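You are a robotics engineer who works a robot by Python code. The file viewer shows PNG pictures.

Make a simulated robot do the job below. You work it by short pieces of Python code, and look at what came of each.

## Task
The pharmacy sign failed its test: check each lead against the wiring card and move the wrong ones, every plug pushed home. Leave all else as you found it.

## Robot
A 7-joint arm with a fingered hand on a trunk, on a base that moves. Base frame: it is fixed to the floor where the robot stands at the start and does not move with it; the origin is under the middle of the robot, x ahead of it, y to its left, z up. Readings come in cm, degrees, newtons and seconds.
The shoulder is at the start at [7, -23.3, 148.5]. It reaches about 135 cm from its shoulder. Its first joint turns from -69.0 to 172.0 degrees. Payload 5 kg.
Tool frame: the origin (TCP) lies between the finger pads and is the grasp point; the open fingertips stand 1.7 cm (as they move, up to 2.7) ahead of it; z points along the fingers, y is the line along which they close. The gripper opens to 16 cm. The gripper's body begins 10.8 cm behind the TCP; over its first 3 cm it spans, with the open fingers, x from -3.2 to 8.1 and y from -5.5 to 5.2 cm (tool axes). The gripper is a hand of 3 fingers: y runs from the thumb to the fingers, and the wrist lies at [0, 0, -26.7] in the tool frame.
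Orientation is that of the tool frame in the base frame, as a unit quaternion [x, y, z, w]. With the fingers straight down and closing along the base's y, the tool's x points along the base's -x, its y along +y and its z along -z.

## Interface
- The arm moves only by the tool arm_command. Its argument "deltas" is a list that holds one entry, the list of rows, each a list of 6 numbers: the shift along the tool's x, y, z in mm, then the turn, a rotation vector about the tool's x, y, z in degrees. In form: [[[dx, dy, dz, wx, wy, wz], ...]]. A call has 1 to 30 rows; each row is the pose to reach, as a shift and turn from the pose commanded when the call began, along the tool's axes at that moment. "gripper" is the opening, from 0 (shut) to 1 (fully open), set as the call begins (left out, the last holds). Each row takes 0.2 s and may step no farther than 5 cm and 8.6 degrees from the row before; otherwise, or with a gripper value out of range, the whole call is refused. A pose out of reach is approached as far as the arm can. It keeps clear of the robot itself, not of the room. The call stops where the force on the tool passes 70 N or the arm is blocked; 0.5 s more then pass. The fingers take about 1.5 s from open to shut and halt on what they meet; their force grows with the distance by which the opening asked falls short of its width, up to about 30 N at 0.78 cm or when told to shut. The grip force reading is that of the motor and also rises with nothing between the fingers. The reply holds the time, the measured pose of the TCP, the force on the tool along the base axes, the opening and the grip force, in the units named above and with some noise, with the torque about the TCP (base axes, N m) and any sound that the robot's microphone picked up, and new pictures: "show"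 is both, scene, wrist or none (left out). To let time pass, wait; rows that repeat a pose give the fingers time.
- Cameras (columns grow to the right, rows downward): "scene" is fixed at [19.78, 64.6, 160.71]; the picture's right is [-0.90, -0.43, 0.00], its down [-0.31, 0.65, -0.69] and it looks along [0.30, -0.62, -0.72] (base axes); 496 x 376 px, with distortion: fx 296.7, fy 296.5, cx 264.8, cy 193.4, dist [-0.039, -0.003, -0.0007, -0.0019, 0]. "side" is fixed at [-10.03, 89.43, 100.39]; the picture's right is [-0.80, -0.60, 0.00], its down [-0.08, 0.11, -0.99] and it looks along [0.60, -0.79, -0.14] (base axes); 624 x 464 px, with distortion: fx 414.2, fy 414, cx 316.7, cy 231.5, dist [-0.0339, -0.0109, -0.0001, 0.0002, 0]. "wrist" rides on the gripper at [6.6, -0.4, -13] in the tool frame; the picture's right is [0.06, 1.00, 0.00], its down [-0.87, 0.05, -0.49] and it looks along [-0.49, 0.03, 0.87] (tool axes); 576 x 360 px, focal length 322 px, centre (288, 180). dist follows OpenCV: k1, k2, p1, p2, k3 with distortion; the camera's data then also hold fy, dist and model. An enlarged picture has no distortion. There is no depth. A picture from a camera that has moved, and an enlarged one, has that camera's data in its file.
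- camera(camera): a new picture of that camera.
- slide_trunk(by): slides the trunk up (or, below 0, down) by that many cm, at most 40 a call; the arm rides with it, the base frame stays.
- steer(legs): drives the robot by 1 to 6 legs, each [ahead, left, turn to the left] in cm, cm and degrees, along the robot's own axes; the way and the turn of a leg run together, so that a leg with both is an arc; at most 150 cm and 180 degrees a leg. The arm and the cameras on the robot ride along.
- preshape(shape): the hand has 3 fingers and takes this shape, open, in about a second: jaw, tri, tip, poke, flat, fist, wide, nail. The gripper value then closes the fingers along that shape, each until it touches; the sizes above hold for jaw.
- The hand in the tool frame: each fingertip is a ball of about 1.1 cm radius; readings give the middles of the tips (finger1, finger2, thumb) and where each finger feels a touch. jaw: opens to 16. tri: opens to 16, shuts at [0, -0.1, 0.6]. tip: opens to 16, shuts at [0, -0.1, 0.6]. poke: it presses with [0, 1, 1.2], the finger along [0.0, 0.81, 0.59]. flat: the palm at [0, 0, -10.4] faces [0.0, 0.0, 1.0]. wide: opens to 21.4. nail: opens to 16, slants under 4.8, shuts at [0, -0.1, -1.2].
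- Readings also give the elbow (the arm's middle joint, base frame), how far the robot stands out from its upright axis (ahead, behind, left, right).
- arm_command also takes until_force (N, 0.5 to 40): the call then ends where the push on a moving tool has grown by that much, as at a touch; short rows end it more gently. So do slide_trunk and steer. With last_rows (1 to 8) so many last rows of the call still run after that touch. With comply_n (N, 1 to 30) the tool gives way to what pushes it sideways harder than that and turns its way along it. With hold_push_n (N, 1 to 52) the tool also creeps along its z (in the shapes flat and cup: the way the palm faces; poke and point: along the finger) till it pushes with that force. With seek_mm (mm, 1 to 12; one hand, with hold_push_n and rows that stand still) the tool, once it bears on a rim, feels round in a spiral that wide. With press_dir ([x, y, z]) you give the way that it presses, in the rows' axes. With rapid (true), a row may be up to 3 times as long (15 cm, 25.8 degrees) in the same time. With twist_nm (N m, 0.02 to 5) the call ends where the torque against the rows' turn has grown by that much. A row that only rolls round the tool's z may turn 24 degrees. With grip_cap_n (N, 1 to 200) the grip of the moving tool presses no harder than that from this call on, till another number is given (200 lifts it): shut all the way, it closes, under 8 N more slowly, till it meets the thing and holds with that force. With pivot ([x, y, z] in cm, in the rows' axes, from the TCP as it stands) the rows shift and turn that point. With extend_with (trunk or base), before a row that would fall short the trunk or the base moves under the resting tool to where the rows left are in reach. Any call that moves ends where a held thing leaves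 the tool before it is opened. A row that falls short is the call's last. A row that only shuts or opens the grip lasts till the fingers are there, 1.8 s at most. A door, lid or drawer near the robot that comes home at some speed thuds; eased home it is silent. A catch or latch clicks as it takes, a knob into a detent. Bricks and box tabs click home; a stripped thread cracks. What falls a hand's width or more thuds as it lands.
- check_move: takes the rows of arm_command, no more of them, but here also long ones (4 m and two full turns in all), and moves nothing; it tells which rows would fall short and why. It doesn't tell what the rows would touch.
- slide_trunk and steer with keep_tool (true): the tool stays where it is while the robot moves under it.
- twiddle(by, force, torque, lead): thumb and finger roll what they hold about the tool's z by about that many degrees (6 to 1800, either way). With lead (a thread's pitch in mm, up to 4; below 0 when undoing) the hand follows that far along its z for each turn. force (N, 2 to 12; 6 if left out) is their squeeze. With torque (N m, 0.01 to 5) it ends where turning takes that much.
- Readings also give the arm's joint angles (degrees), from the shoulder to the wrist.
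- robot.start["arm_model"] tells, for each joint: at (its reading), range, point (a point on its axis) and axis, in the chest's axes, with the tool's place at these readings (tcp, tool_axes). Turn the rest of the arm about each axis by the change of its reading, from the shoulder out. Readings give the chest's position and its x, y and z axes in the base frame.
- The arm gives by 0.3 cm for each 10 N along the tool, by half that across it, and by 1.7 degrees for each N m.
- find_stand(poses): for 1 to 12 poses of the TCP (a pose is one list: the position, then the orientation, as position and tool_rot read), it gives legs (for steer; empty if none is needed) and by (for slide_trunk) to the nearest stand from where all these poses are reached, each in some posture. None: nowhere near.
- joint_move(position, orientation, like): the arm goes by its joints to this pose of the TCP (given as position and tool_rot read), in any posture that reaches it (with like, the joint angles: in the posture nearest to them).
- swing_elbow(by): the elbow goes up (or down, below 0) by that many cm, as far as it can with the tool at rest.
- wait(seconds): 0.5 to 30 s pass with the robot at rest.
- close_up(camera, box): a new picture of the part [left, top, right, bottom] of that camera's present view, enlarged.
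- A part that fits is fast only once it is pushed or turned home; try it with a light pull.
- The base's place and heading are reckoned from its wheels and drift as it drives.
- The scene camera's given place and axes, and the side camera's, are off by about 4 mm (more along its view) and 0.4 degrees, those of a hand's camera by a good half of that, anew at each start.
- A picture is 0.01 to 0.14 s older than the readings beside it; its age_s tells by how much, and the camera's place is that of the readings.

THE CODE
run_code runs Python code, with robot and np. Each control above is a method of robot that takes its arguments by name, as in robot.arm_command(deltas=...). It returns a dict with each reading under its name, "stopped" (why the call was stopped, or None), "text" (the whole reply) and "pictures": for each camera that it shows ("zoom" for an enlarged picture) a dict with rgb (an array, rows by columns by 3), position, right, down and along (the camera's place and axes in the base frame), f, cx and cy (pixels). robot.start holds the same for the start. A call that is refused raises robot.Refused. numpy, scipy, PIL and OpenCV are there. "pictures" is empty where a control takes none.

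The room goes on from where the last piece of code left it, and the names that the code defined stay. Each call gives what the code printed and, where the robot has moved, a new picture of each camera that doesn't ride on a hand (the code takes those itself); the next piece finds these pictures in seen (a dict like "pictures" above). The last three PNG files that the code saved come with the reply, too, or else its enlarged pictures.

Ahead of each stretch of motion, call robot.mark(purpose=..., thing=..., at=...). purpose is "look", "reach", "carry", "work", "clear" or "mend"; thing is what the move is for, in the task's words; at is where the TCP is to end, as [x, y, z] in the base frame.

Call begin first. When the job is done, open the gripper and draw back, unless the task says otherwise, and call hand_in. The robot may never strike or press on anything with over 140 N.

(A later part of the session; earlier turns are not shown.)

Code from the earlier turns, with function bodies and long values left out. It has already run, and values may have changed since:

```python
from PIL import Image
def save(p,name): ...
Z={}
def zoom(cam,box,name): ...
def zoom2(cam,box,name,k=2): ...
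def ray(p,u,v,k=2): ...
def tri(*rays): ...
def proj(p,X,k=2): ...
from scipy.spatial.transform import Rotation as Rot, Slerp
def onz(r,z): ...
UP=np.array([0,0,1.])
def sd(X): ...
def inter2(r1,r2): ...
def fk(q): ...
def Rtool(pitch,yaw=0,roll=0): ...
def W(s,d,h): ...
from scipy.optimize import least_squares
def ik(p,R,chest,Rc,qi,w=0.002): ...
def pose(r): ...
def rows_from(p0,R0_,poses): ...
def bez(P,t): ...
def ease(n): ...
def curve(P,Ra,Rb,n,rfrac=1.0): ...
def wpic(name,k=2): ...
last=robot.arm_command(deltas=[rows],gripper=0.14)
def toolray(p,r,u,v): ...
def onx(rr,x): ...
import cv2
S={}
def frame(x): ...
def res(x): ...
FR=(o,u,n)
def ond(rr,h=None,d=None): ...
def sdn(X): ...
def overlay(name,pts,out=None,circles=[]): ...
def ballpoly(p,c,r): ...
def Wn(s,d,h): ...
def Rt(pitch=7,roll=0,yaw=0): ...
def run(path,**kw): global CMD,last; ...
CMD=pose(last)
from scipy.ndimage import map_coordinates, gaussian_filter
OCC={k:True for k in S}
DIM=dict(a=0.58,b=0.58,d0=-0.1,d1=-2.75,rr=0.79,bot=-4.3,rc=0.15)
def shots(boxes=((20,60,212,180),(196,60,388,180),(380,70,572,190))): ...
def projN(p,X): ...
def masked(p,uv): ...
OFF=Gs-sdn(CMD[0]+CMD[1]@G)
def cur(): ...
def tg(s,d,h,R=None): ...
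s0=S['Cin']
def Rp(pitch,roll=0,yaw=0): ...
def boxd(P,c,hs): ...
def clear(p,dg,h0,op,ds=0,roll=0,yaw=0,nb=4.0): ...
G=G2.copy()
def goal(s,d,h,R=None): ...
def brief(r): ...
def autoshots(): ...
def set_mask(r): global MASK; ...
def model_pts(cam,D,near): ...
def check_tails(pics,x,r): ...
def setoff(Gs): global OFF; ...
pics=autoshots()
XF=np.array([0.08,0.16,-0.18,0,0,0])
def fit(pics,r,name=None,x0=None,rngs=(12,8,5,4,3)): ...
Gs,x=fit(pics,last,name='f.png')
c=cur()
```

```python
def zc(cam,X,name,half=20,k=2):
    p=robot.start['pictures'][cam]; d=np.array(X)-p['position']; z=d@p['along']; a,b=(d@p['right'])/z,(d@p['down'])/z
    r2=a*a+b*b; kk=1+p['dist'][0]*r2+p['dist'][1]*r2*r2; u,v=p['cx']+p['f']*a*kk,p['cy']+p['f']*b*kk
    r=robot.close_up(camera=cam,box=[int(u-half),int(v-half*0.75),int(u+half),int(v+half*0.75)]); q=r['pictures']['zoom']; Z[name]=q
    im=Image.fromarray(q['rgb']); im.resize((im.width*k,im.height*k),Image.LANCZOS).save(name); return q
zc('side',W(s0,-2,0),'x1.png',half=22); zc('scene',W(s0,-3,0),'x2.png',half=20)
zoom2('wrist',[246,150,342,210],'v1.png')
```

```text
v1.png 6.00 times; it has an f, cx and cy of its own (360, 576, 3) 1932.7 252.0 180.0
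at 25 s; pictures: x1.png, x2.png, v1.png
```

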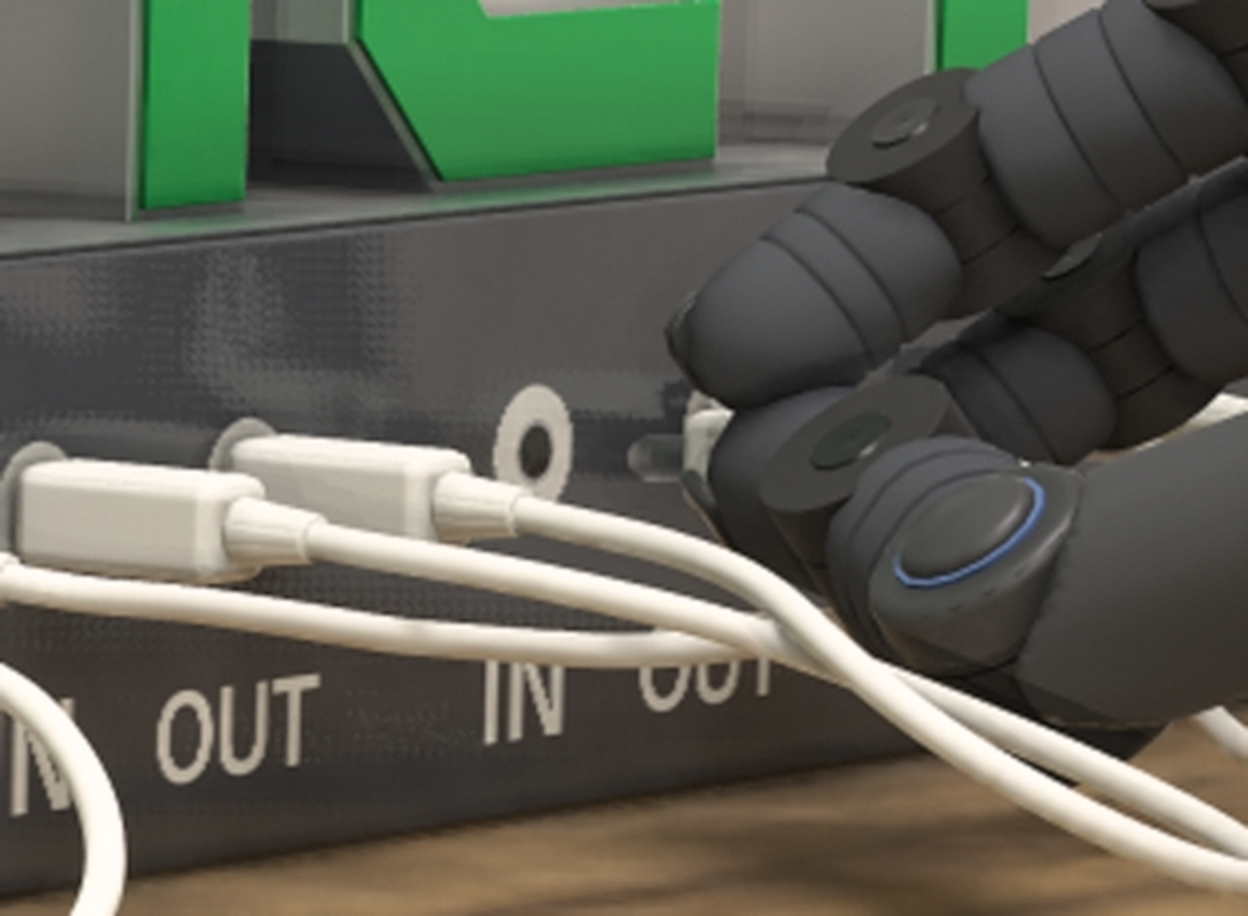

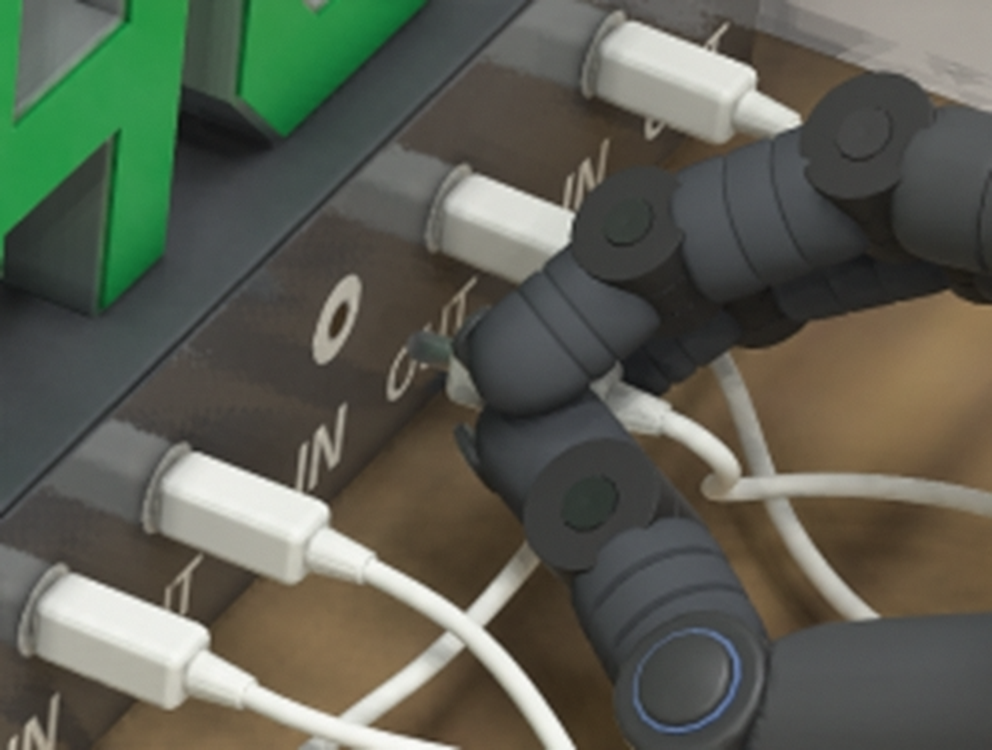

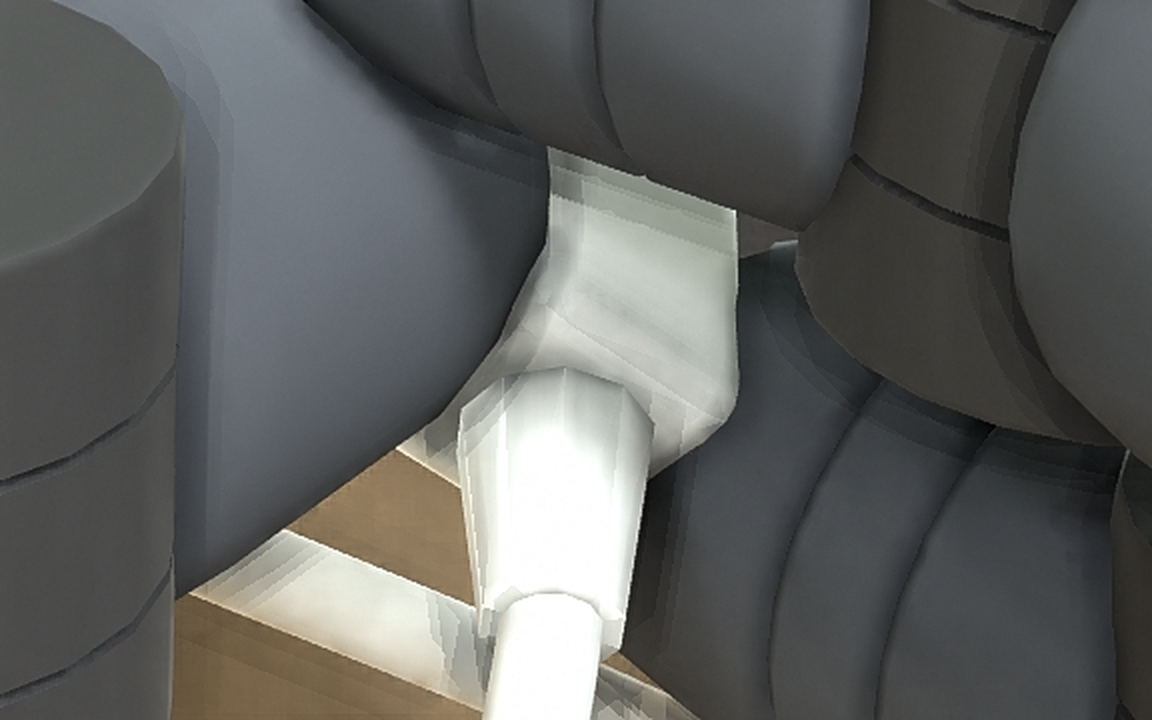

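```python
sock,e=tri(ray(Z['x1.png'],535,451),ray(Z['x2.png'],340,318)); print('socket',sd(sock),e)
pin,e=tri(ray(Z['x1.png'],651,458),ray(Z['x2.png'],423,347)); print('pin ball',sd(pin)-sd(sock),e)
print('wrist tail on d', [ond(ray(Z['v1.png'],550,632),d=d) for d in (-5.6,-5.8,-6.0)])
print('scene tail', [sd(onz(ray(Z['x2.png'],665,421),86.9+h)) for h in (0.2,0,-0.2)], 'ref A2out tail',sd(onz(ray(Z['x2.png'],370,570),86.9)))
print(cur())
```

```text
socket [57.86  0.01 -0.04] [0.3, 0.3]
pin ball [ 0.04 -1.58  0.03] [0.3, 0.3]
wrist tail on d [array([58.07, -5.6 , -0.09]), array([57.95, -5.8 ,  0.09]), array([57.82, -6.  ,  0.27])]
scene tail [array([57.84, -5.81,  0.2 ]), array([58.1 , -5.71,  0.  ]), array([58.35, -5.6 , -0.2 ])] ref A2out tail [51.82 -3.61  0.  ]
[57.52 -4.3   0.05]
at 25 s; pictures: none, as the robot has not moved
```

```python
def model_pts(cam,D,near):
    P=[];Tn=[];Out=[]; rc=D['rc']; hs=np.array([D['a']-rc,(D['d0']-D['d1'])/2-rc,D['b']-rc]); I=np.eye(3)
    def hidden(X,c):
        t=np.linspace(0.02,4.5,60)[:,None]; v=cam-X; Q=X+t*v/np.linalg.norm(v)
        cyl=np.linalg.norm(Q-np.c_[np.full(60,c[0]),np.clip(Q[:,1],-4.3,-2.7),np.zeros(60)],axis=1)-0.42
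        return (boxd(Q,c,hs)-rc).min()<0.06, cyl.min()<0
    for k,s in S.items():
        if abs(s-near)>17: continue
        c=np.array([s,(D['d0']+D['d1'])/2,0])
        for t in np.radians(np.arange(0,360,10)):
            X=np.array([s+D['rr']*np.cos(t),0,D['rr']*np.sin(t)])
            if OCC[k] and (any(hidden(X,c)) or X[2]<-0.2): continue
            P.append(X);Tn.append([-np.sin(t),0,np.cos(t)]);Out.append([np.cos(t),0,np.sin(t)])
        if not OCC[k]: continue
        for ax in range(3):
            a,b=[i for i in range(3) if i!=ax]
            for sa in (1,-1):
                for sb in (1,-1):
                    m=c+I[a]*sa*hs[a]+I[b]*sb*hs[b]; v=cam-m
                    if (v[a]*sa)*(v[b]*sb)>=0: continue
                    n=np.cross(I[ax],v); n/=np.linalg.norm(n); n*=np.sign(n[a]*sa+n[b]*sb)
                    for t in np.linspace(-0.85,0.85,9 if ax==1 else 4):
                        X=m+I[ax]*hs[ax]*t+rc*n
                        if hidden(X,c)[1]: continue
                        P.append(X);Tn.append(I[ax]);Out.append(n)
        v=cam-np.array([s,-3.3,0]); n=np.cross(I[1],v); n/=np.linalg.norm(n)
        for sg in (1,-1):
            for d in (-3.45,-3.6): P.append(np.array([s,d,0])+sg*n*0.285);Tn.append(I[1]);Out.append(sg*n)
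    for s in np.arange(max(-2.5,near-16),min(73.5,near+16),0.7):
        P.append([s,0,D['bot']]);Tn.append([1,0,0]);Out.append([0,0,-1.01][:2]+[-1.0]) if False else Out.append([0,0,-1.0])
    return np.array(P,float),np.array(Tn,float),np.array(Out,float)
def coarse(pics,r,x0):
    M=np.array([FR[1],FR[2],UP]).T; pT,RT=pose(r); near=sdn(pT+RT@G)[0]; cam=sdn(pics[0]['position'])
    P,Tn,Out=model_pts(cam,DIM,near); X=FR[0]+(P+x0[:3])@M.T
    gr=np.arange(-0.42,0.43,0.06); grid=np.array(np.meshgrid(gr,gr,gr)).reshape(3,-1).T; sc=np.zeros(len(grid))
    for p in pics:
        gi=gaussian_filter(p['rgb'].astype(float).max(2),1.8); gy,gx=np.gradient(gi)
        uv=projN(p,X); t=projN(p,X+0.01*Tn@M.T)-uv; o=projN(p,X+0.01*Out@M.T)-uv
        n=np.c_[t[:,1],-t[:,0]]; n/=np.linalg.norm(n,axis=1)[:,None]; n*=np.sign((n*o).sum(1))[:,None]
        ok=(uv[:,0]>4)&(uv[:,0]<gi.shape[1]-5)&(uv[:,1]>4)&(uv[:,1]<gi.shape[0]-5)&~masked(p,uv)&(P[:,2]>-3)
        if not ok.any(): continue
        Q=projN(p,(X[ok][None]+(grid@M.T)[:,None]).reshape(-1,3))
        g=-(map_coordinates(gx,Q.T[::-1],order=1).reshape(len(grid),-1)*n[ok,0]+map_coordinates(gy,Q.T[::-1],order=1).reshape(len(grid),-1)*n[ok,1])
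        sc+=np.tanh(g/10).sum(1)
    return np.r_[x0[:3]+grid[sc.argmax()],x0[3:]]
def look(name='f.png'):
    set_mask(last); pics=autoshots(); x0=coarse(pics,last,XF); return fit(pics,last,name=name,x0=x0,rngs=(5,4,3))
Gs,x=look()
print(cur())
for ro in (-8,0,8,16): print(ro,clear(15,-2.1,0.05,-0.25,roll=ro),clear(15,-2.1,0.05,0.3,ds=0.2,roll=ro))
```

```text
fit: shift [-0.08  0.28 -0.14] rot [ 0.   -0.   -0.04] n 80 med 0.7 => G true [57.96 -4.37  0.08]
[57.52 -4.3   0.05]
-8 [ 0.38  1.58  0.04  0.33 -0.25 -0.26] [-0.03  1.37 -0.12  0.28  0.4  -0.01]
0 [ 0.15  1.59  0.06  0.33 -0.26 -0.26] [-0.34  1.31 -0.21  0.28  0.43  0.03]
8 [-0.13  1.69  0.19  0.33 -0.29 -0.29] [-0.53  1.36 -0.13  0.28  0.43  0.03]
16 [-0.44  1.87  0.42  0.33 -0.34 -0.35] [-0.89  1.53  0.1   0.28  0.4  -0.01]
at 25 s; pictures: f.png
```

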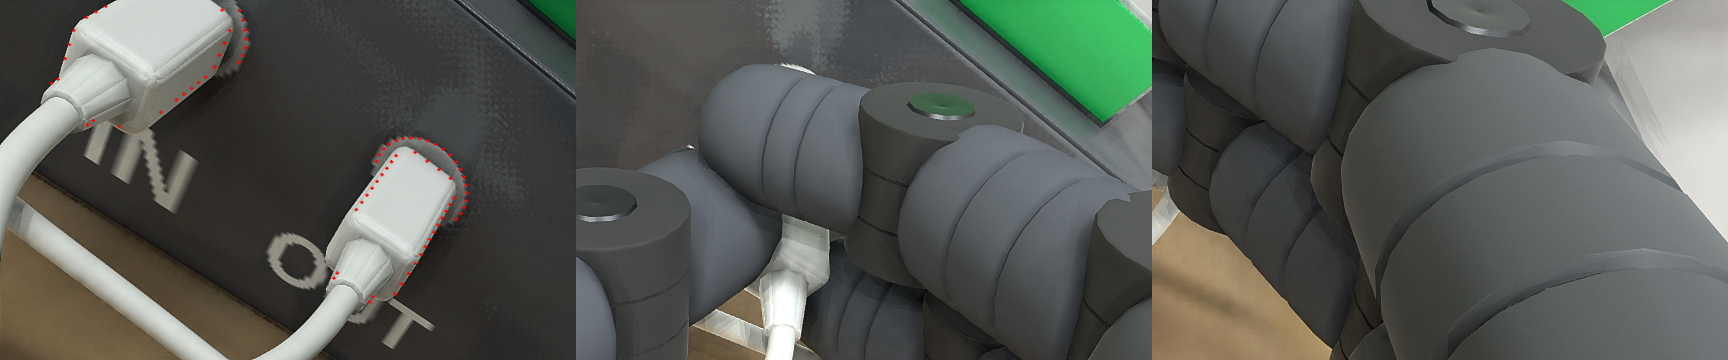

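```python
pics=autoshots()
best=[]
for a in (0.55,0.58,0.61):
  for b in (0.52,0.56):
    for rc in (0.15,0.22):
        DIM.update(a=a,b=b,rc=rc); print(a,b,rc,end=' ')
        x0=np.array([0,0.2,-0.15,0,0,0]); fit(pics,last,x0=x0,rngs=(9,6,4,3))
zoom2('wrist',[150,35,246,115],'v1.png')
```

```text
0.55 0.52 0.15 fit: shift [-0.09  0.27 -0.14] rot [-0.01  0.04 -0.05] n 78 med 0.68 => G true [57.96 -4.36  0.08]
0.55 0.52 0.22 fit: shift [-0.06  0.55 -0.27] rot [ 0.01 -0.11  0.1 ] n 76 med 0.77 => G true [57.94 -4.64  0.21]
0.55 0.56 0.15 fit: shift [-0.08  0.31 -0.16] rot [-0.01 -0.01 -0.06] n 83 med 0.68 => G true [57.96 -4.4   0.1 ]
0.55 0.56 0.22 fit: shift [-0.08  0.54 -0.27] rot [-0.   -0.09  0.02] n 77 med 0.84 => G true [57.96 -4.63  0.21]
0.58 0.52 0.15 fit: shift [-0.11  0.42 -0.22] rot [-0.02 -0.02 -0.15] n 86 med 0.88 => G true [57.99 -4.51  0.16]
0.58 0.52 0.22 fit: shift [-0.11  0.34 -0.18] rot [-0.02  0.03 -0.16] n 82 med 0.9 => G true [57.99 -4.43  0.12]
0.58 0.56 0.15 fit: shift [-0.11  0.44 -0.23] rot [ 0.02 -0.07 -0.08] n 87 med 0.52 => G true [57.99 -4.53  0.17]
0.58 0.56 0.22 fit: shift [-0.11  0.41 -0.21] rot [-0.02 -0.   -0.16] n 86 med 1.14 => G true [57.99 -4.5   0.15]
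0.61 0.52 0.15 fit: shift [-0.12  0.52 -0.28] rot [-0.01  0.08 -0.07] n 86 med 0.71 => G true [58.   -4.61  0.22]
0.61 0.52 0.22 fit: shift [-0.12  0.45 -0.24] rot [-0.01 -0.   -0.12] n 86 med 0.51 => G true [58.   -4.54  0.18]
0.61 0.56 0.15 fit: shift [-0.12  0.44 -0.24] rot [-0.01  0.08 -0.09] n 86 med 0.72 => G true [58.   -4.53  0.18]
0.61 0.56 0.22 fit: shift [-0.12  0.48 -0.25] rot [ 0.01  0.   -0.08] n 86 med 0.53 => G true [58.   -4.56  0.19]
v1.png 4.50 times; it has an f, cx and cy of its own (360, 576, 3) 1449.5 693.0 652.5
at 25 s; pictures: v1.png
```

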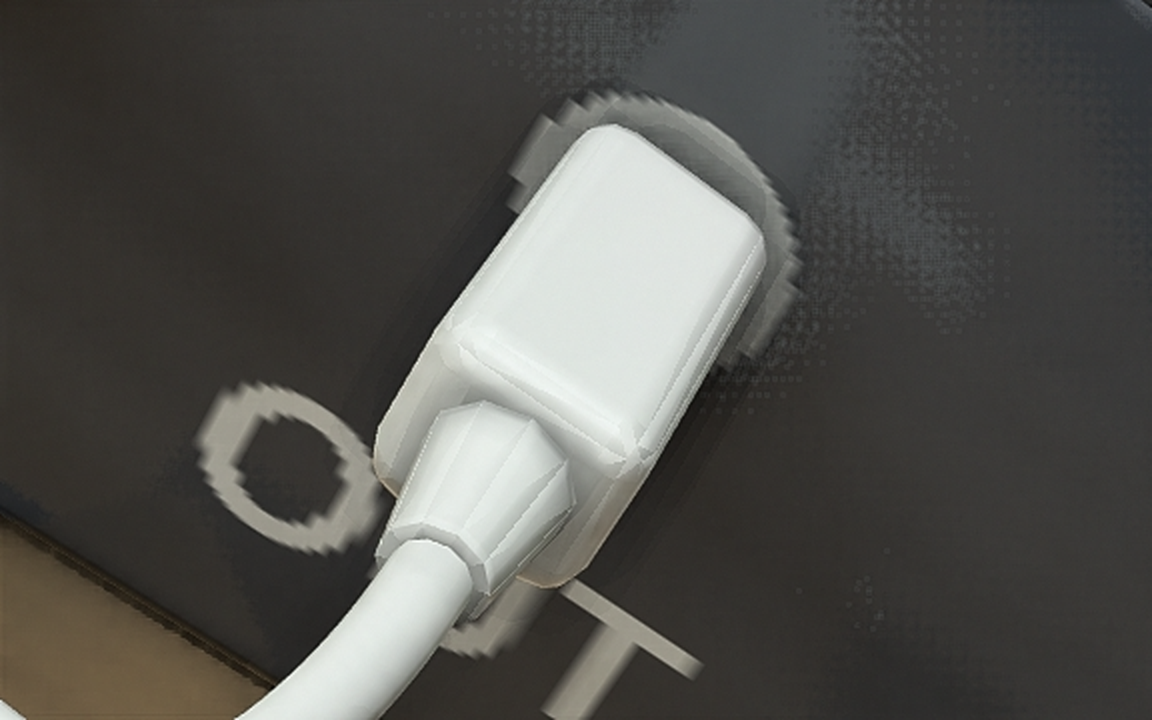

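```python
DIM.update(a=0.58,b=0.56,rc=0.16)
def setpin(true_pos):
    global PIN
    PIN=CMD[1].T@(Wn(*(np.array(true_pos)-OFF))-CMD[0]); print('PIN',PIN)
def tp(s,d,h,R):
    return Wn(*(np.array([s,d,h])-OFF))-R@PIN,R
def pinpos(): return sdn(CMD[0]+CMD[1]@PIN)+OFF
def carry_path(pts,Rb,n):
    Ra=CMD[1]; P=[np.array(pinpos())]+[np.array(p,float) for p in pts]
    return [tp(*q,R) for q,R in curve(P,Ra,Rb,n)]
setpin([s0+0.04,-1.58,0.03])
RY=Rp(15,roll=8,yaw=-4)
print(clear(15,-2.1,0.05,-0.25,roll=8,yaw=-4),clear(15,-2.1,0.05,0.3,ds=0.2,roll=8,yaw=-4))
s1=S['Yout']
path=carry_path([(s0,-2.0,5.0),(s0+4,-2.2,4.2),(s1-3,-2.2,4.2),(s1,-2.0,4.5),(s1,-1.6,1.0),(s1,-1.0,0)],RY,13)
print(np.array([sdn(p+R@G)+OFF for p,R in path]))
print(robot.check_move(deltas=[rows_from(*CMD,path)])['text'])
```

```text
PIN [-0.18  0.3   3.19]
[ 0.    1.52  0.01  0.35 -0.29 -0.3 ] [-0.37  1.18 -0.33  0.35  0.43  0.02]
[[57.56 -4.37  0.9 ]
 [57.86 -4.48  1.97]
 [58.71 -4.61  2.98]
 [60.06 -4.7   3.63]
 [61.65 -4.76  3.96]
 [63.35 -4.79  4.08]
 [65.08 -4.79  4.06]
 [66.77 -4.75  3.88]
 [68.35 -4.66  3.51]
 [69.69 -4.51  2.86]
 [70.55 -4.29  1.87]
 [70.86 -4.01  0.84]
 [70.9  -3.71  0.05]]
every row is in reach
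fingertips at the last pose, as now bent (base frame): [[45.1, -48.2, 88.7], [44.3, -50.5, 86.3], [44.8, -47.8, 87.0]]
at 25 s; pictures: scene, side
```

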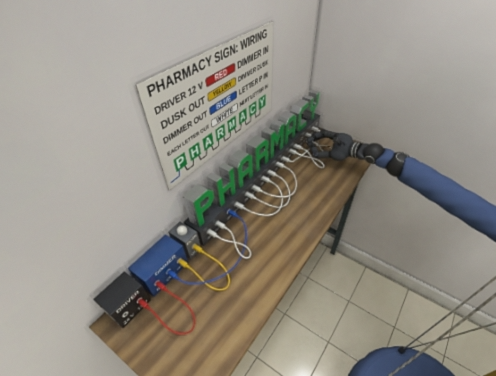

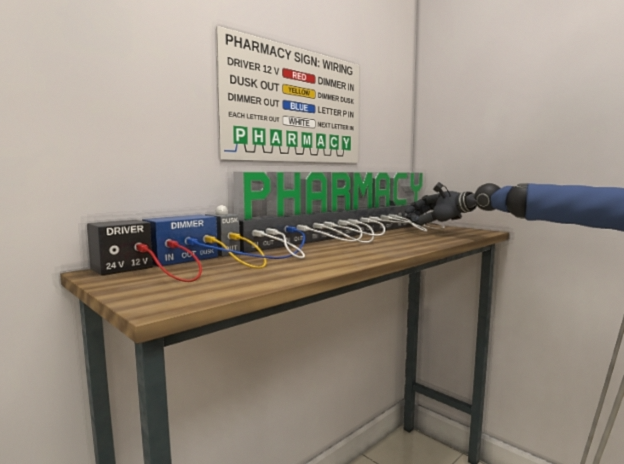

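```python
RY=Rp(15,roll=12,yaw=-3)
path=carry_path([(s0,-2.0,5.0),(s0+4,-2.2,4.2),(s1-3,-2.2,4.2),(s1,-2.0,4.5),(s1,-1.6,1.0),(s1,-1.0,0)],RY,12)
robot.mark(purpose='carry',thing='white plug from C IN, parked in the free Y OUT socket',at=[float(v) for v in tp(s1,0.6,0,RY)[0]])
run(path)
def views(s):
    zc('side',W(s,-2,0),'x1.png',half=22); zc('scene',W(s,-3,0),'x2.png',half=20); wpic('w1.png')
views(s1)
```

```text
t 27.5 G [70.92 -3.67  0.05] rot [ 0.76 19.42 -3.65] F [-10.35  -0.41   3.6 ] M [-0.2  -0.34 -0.5 ] open 0.13 grip 30.1 stop None
    fingertips: [[1.54, -0.28, 0.23], [-1.41, 1.12, 0.69], [0.02, -1.24, 0.27]] | touch: [-, [-1.06, 0.56, 0.55], [-0.18, -0.61, 0.39]]
at 28 s; pictures: scene, side, x1.png, x2.png, w1.png
```

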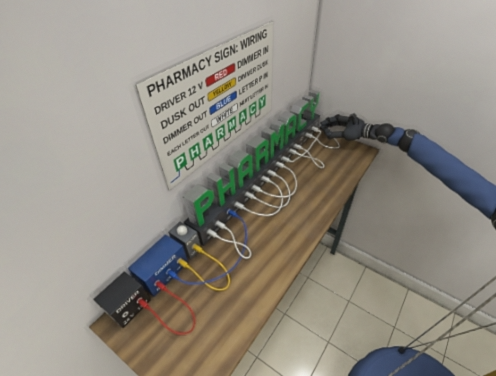

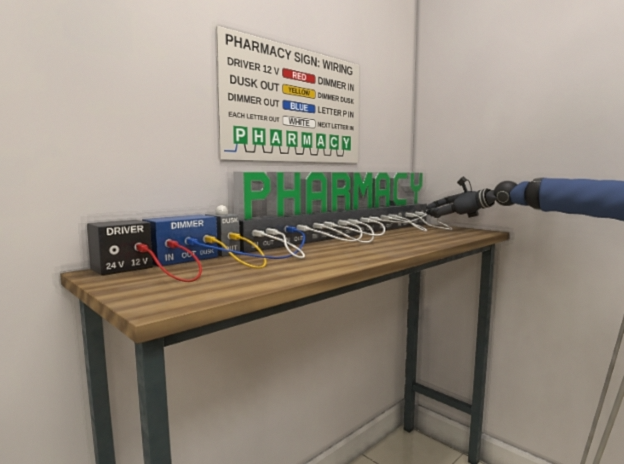

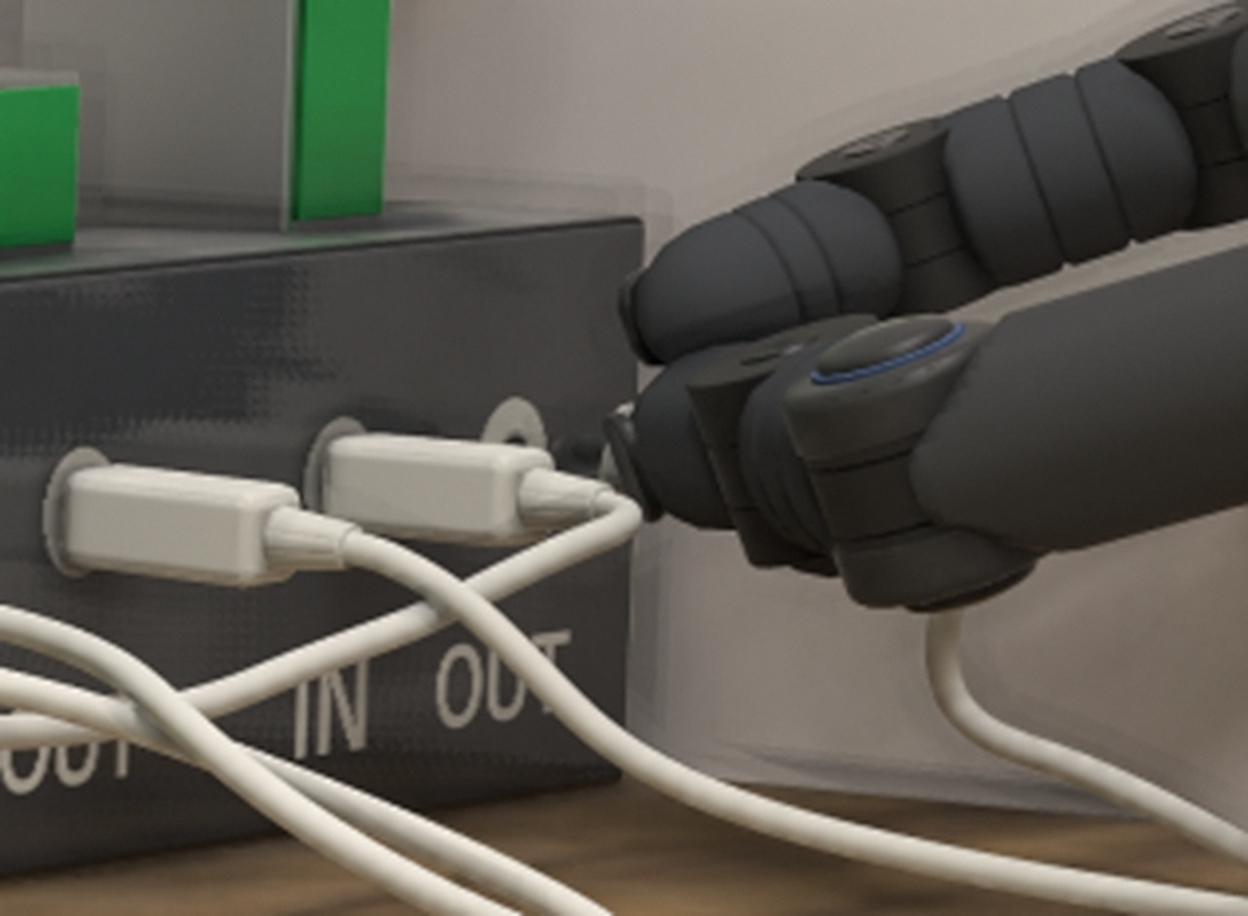

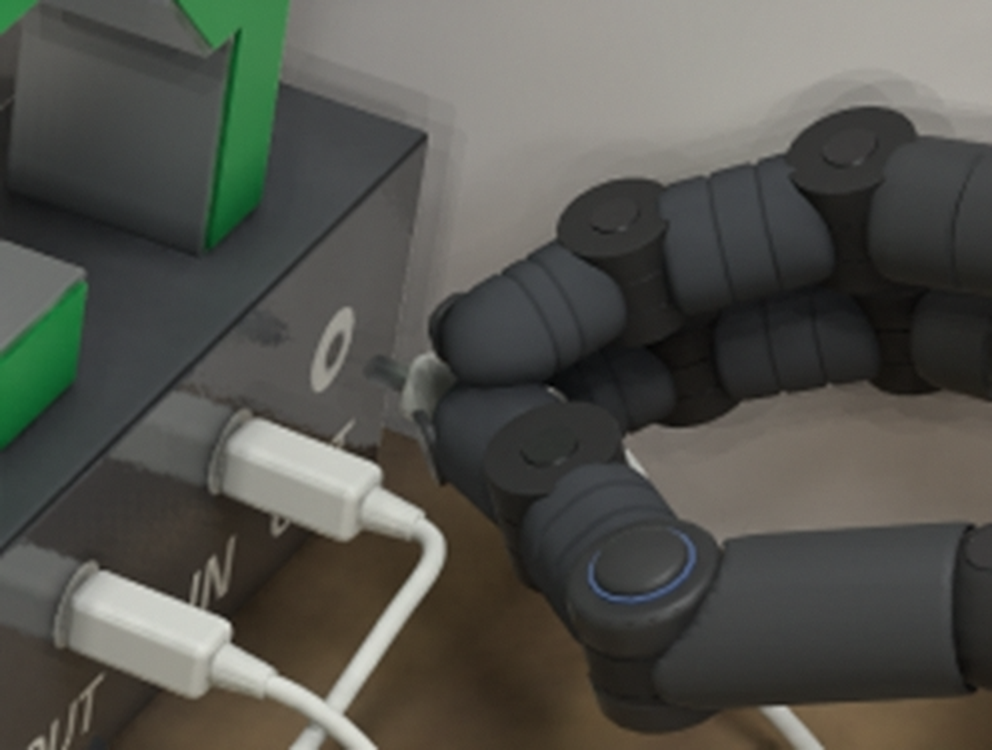

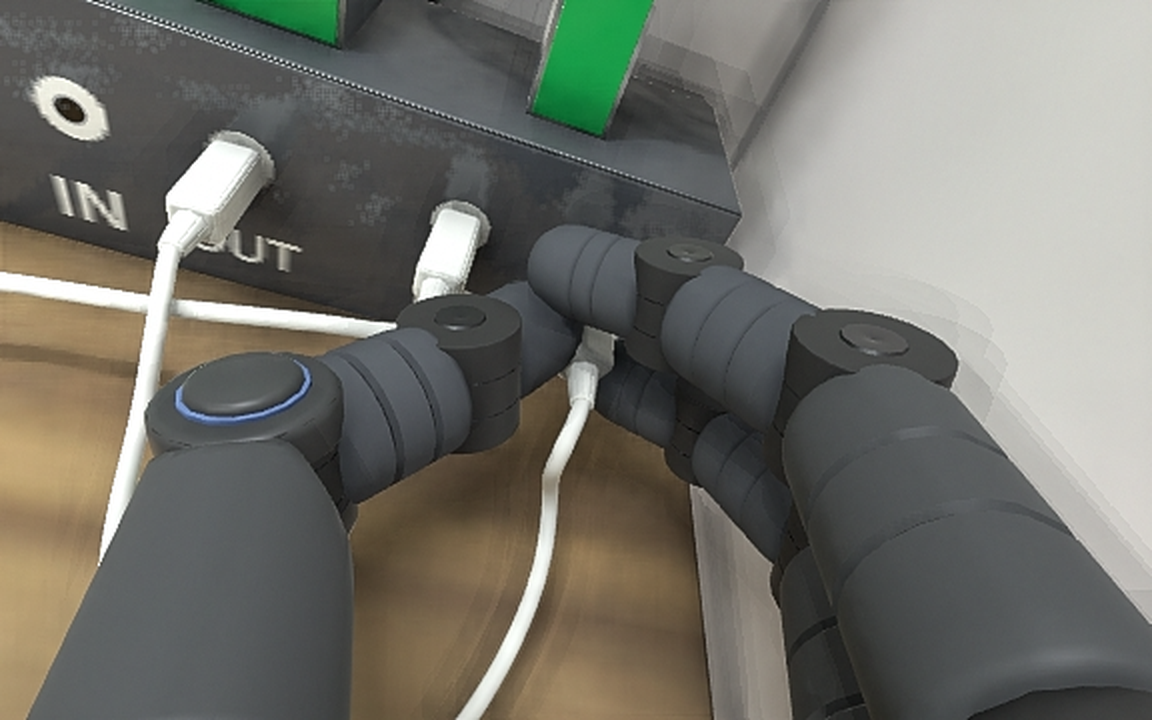

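```python
print(clear(15,-2.1,0.05,-0.25,roll=18,yaw=-7),clear(15,-2.1,0.05,0.15,roll=18,yaw=-9))
RY=Rp(15,roll=17,yaw=-7)
robot.mark(purpose='mend',thing='knuckle off the side wall',at=[float(v) for v in tp(s1,-1.0,0,RY)[0]])
sl=Slerp([0,1],Rot.from_matrix([CMD[1],RY]))
run([tp(s1-0.05,-1.0,0,sl(t).as_matrix()) for t in (0.5,1)])
views(s1)
Gs,x=look(None); print(cur())
```

```text
[-0.17  1.6   0.22  0.43 -0.37 -0.38] [-0.35  1.14 -0.21  0.49  0.02  0.  ]
t 28.4 G [71.1  -3.63  0.  ] rot [ 1.72 24.71 -6.99] F [-2.16  0.29 -0.4 ] M [ 0.01  0.03 -0.09] open 0.13 grip 29.9 stop None
    fingertips: [[1.54, -0.28, 0.23], [-1.44, 1.2, 0.72], [0.02, -1.24, 0.27]] | touch: [-, [-1.14, 0.62, 0.62], [-0.09, -0.65, 0.36]]
fit: shift [ 0.27  0.15 -0.04] rot [ 0.06 -0.05 -0.02] n 139 med 0.54 => G true [70.84 -3.78  0.05]
[70.72 -3.69  0.07]
at 28 s; pictures: scene, side, x1.png, x2.png, w1.png
```

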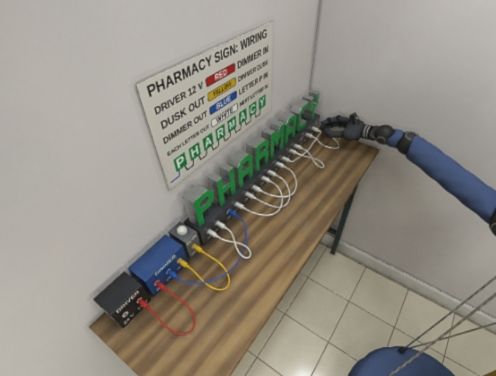

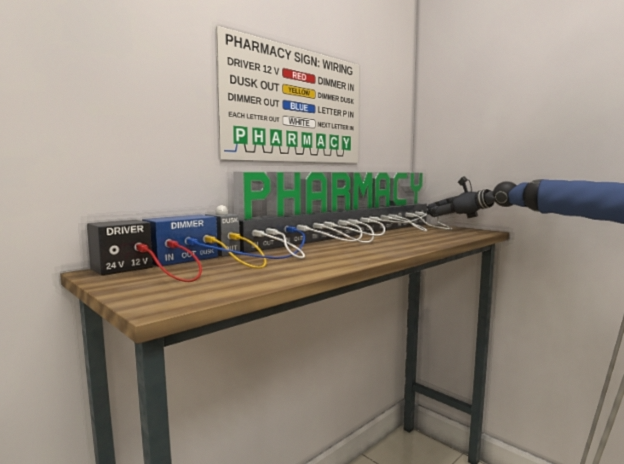

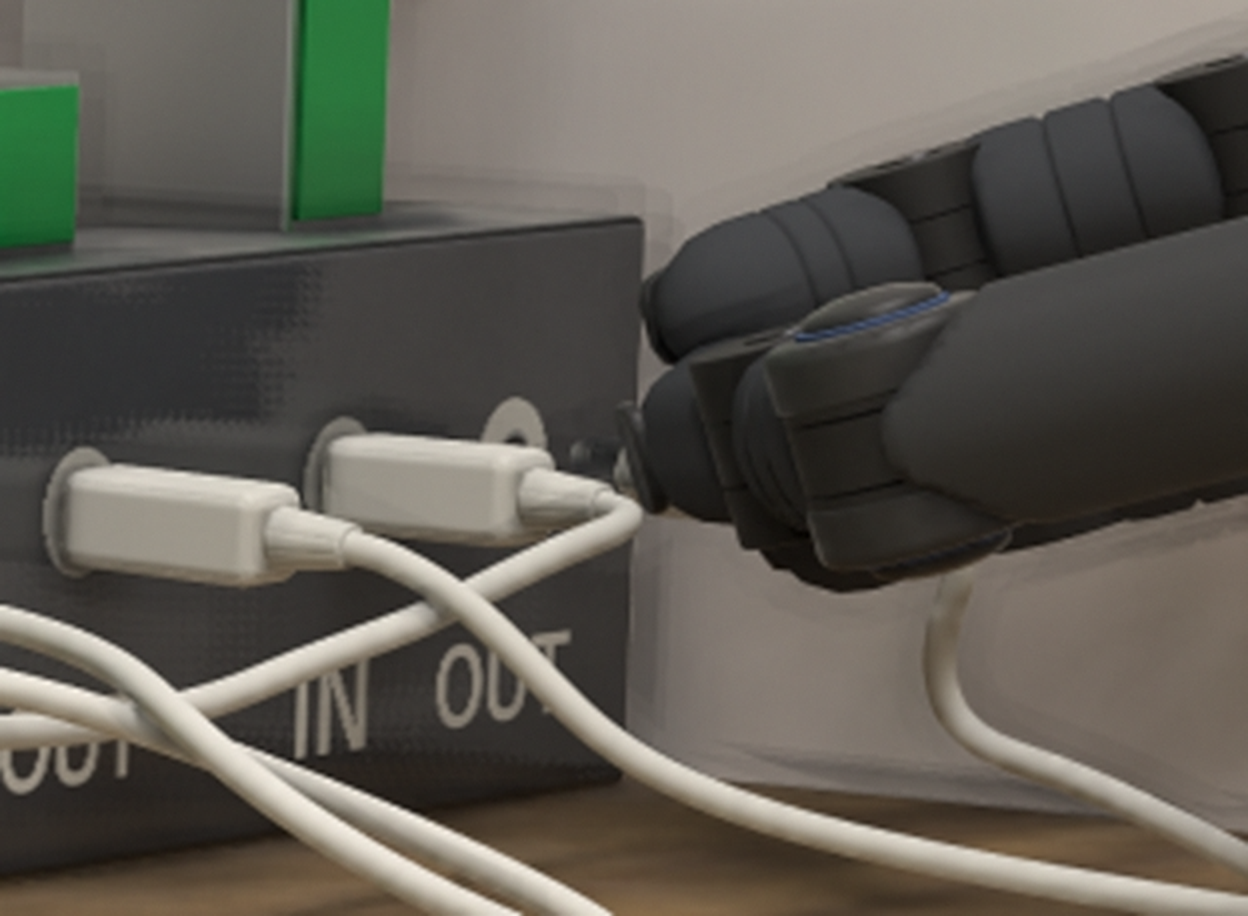

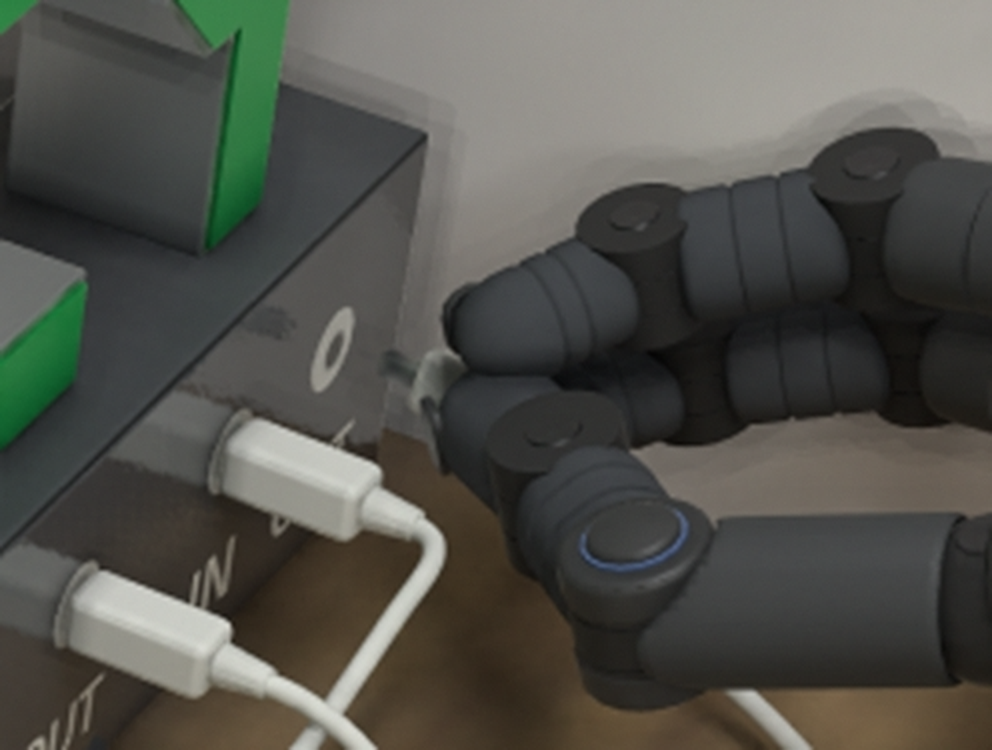

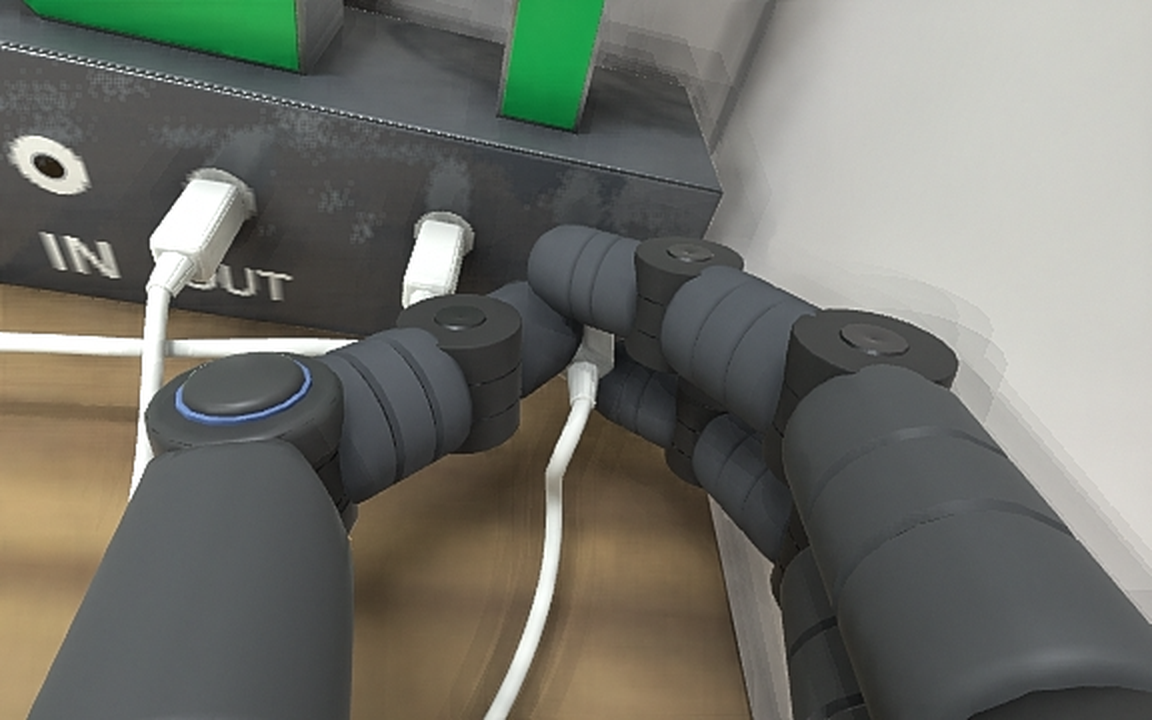

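```python
def pinviews(s,name='p.png'):
    outs=[]
    for cam,nm in (('side','x1.png'),('scene','x2.png')):
        q=zc(cam,W(s,-2,0),nm,half=22 if cam=='side' else 20)
        c=proj(q,W(s+0.2,-0.8,0)+CAMOFF[cam]); im=np.array(Image.open(nm)).astype(float)
        x0,y0=int(c[0])-130,int(c[1])-100; q['crop']=(x0,y0)
        cr=im[y0:y0+200,x0:x0+260]; cr=np.clip((cr-35)/(150-35),0,1)**0.8*255
        outs.append(cv2.resize(cr.astype(np.uint8),None,fx=3,fy=3,interpolation=cv2.INTER_CUBIC))
    Image.fromarray(np.hstack(outs)).save(name)
def cr(nm,u,v):
    if nm=='x2.png': u-=780
    x0,y0=Z[nm]['crop']; return ray(Z[nm],x0+(u+0.5)/3-0.5,y0+(v+0.5)/3-0.5)
CAMOFF={'side':np.array([0,0,-0.3]),'scene':np.array([0,0,0.3])}
pinviews(s1)
```

```text
at 28 s; pictures: x1.png, x2.png, p.png
```

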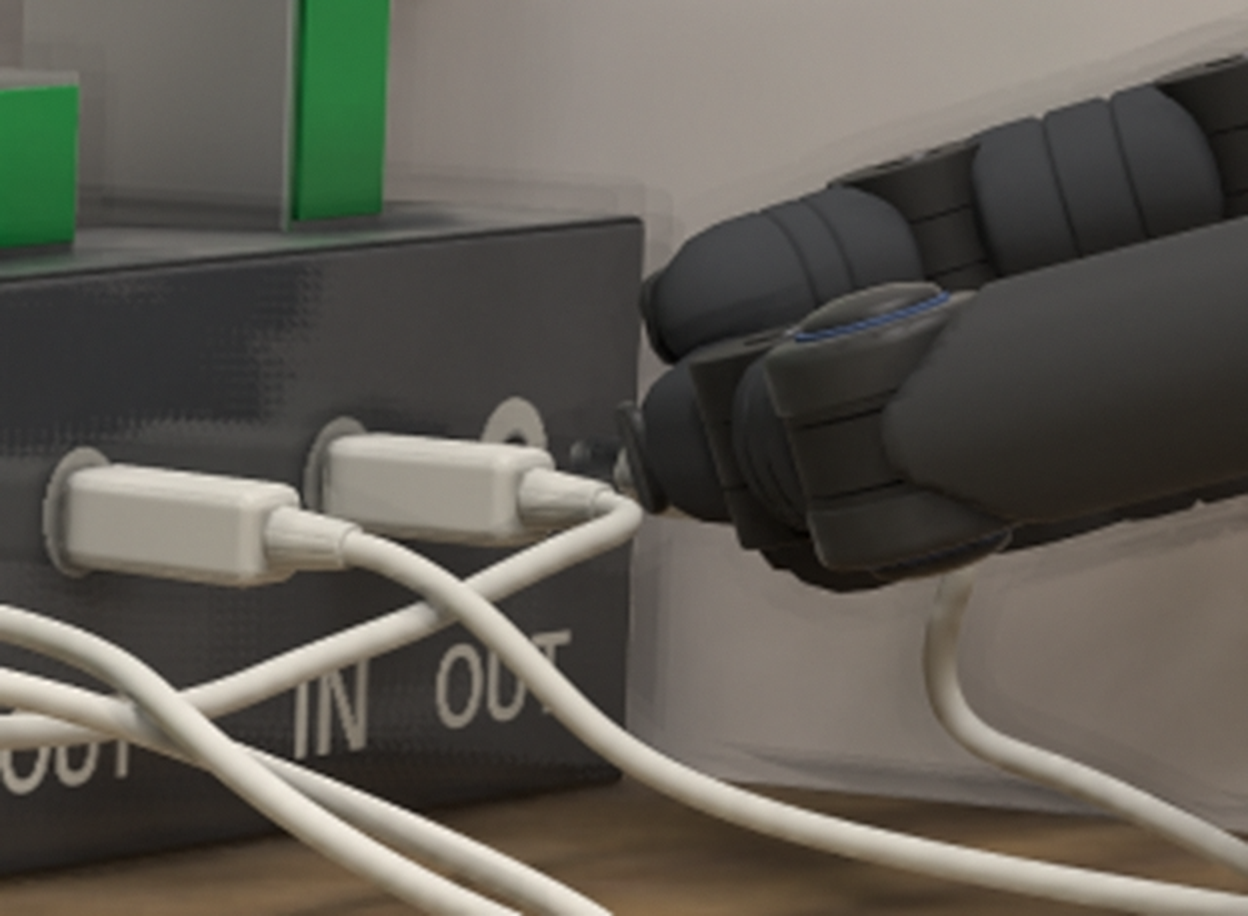

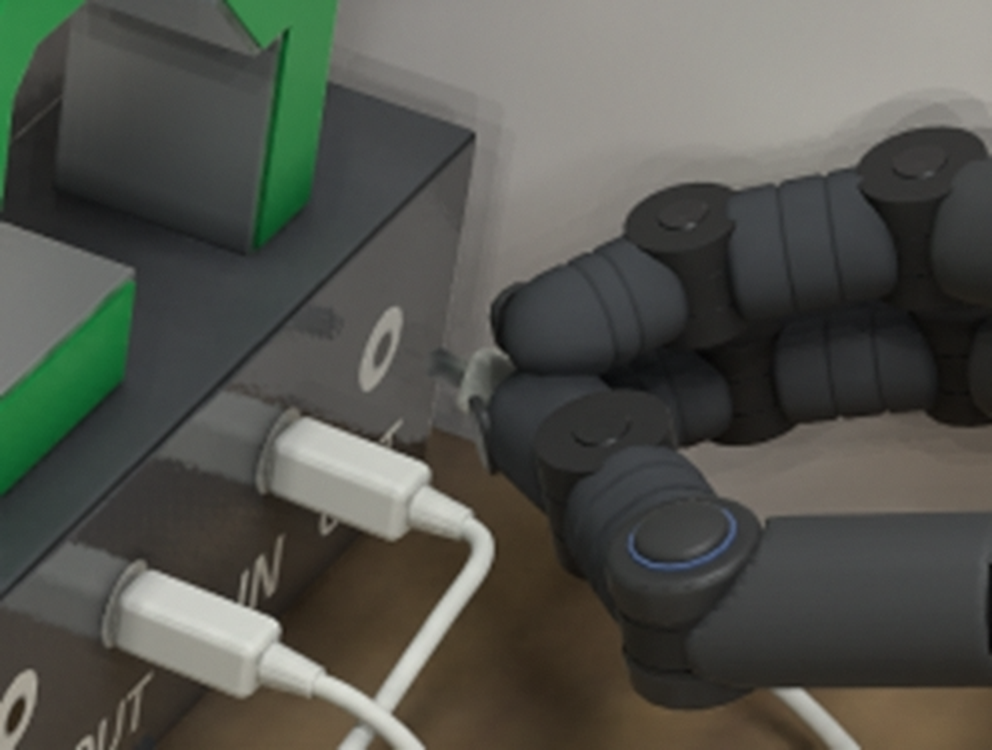

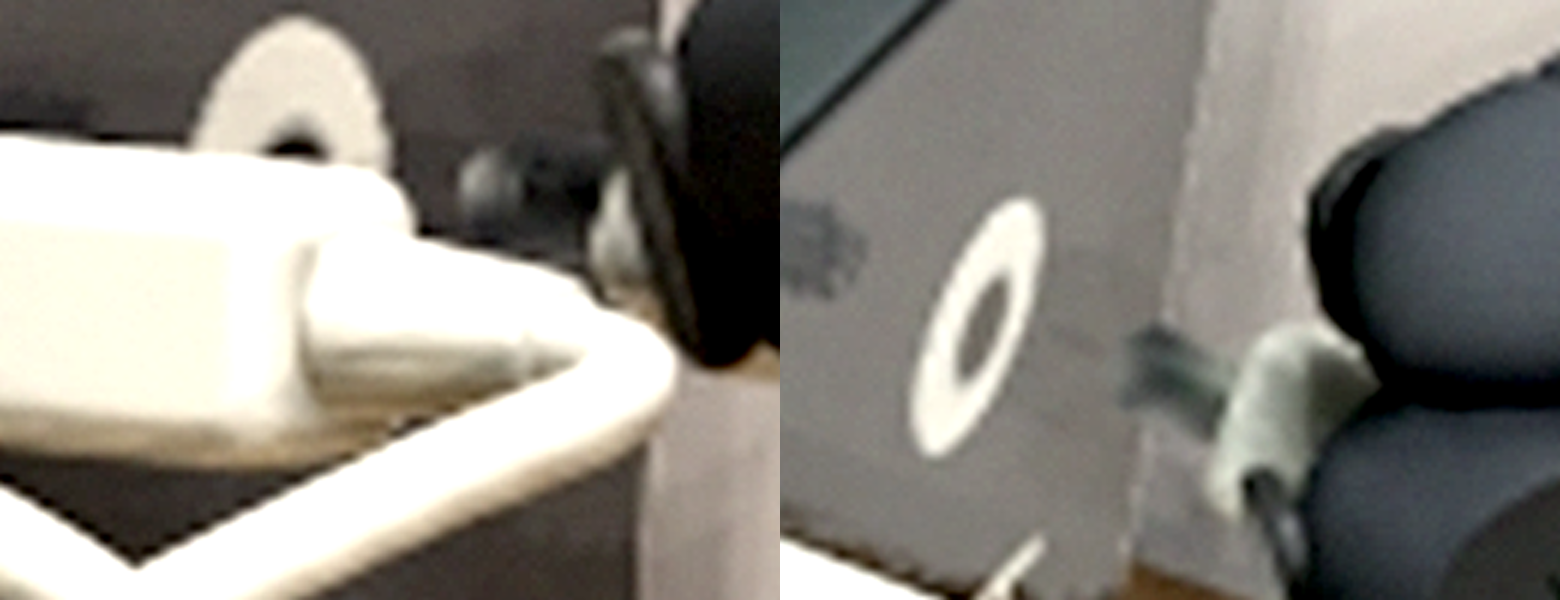

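```python
def pinoff(sk1,sk2,p1,p2):
    a,e1=tri(cr('x1.png',*sk1),cr('x2.png',*sk2)); b,e2=tri(cr('x1.png',*p1),cr('x2.png',*p2)); print('sock',sd(a),e1,'pin-sock',sd(b)-sd(a),e2,'chain',pinpos()); return sd(b)-sd(a)
po=pinoff((290,196),(980,328),(492,188),(1142,365))
```

```text
sock [71.2  -0.03  0.02] [0.34, 0.34] pin-sock [-0.01 -1.02  0.11] [0.29, 0.29] chain [71.15 -1.   -0.  ]
at 28 s; pictures: none, as the robot has not moved
```

```python
robot.mark(purpose='work',thing='push the white plug into Y OUT (parking)',at=[float(v) for v in tp(s1,0.9,0,RY)[0]])
run([tp(s1-0.05,d,-0.08,RY) for d in (-0.6,-0.2,0.1,0.4,0.7,1.0,1.2)],until_force=20)
views(s1)
```

```text
t 30.3 G [71.   -1.84 -0.05] rot [ 1.62 24.9  -7.31] F [  0.79 -11.61  -0.6 ] M [-0.09  0.02 -0.23] open 0.22 grip 29.8 stop None
    fingertips: [[1.54, -0.28, 0.23], [-1.45, 1.32, 0.52], [-0.11, -1.08, 0.23]] | touch: [-, [-1.04, 0.64, 0.51], [-0.08, -0.53, 0.31]] | heard: snap
at 30 s; pictures: scene, side, x1.png, x2.png, w1.png
```

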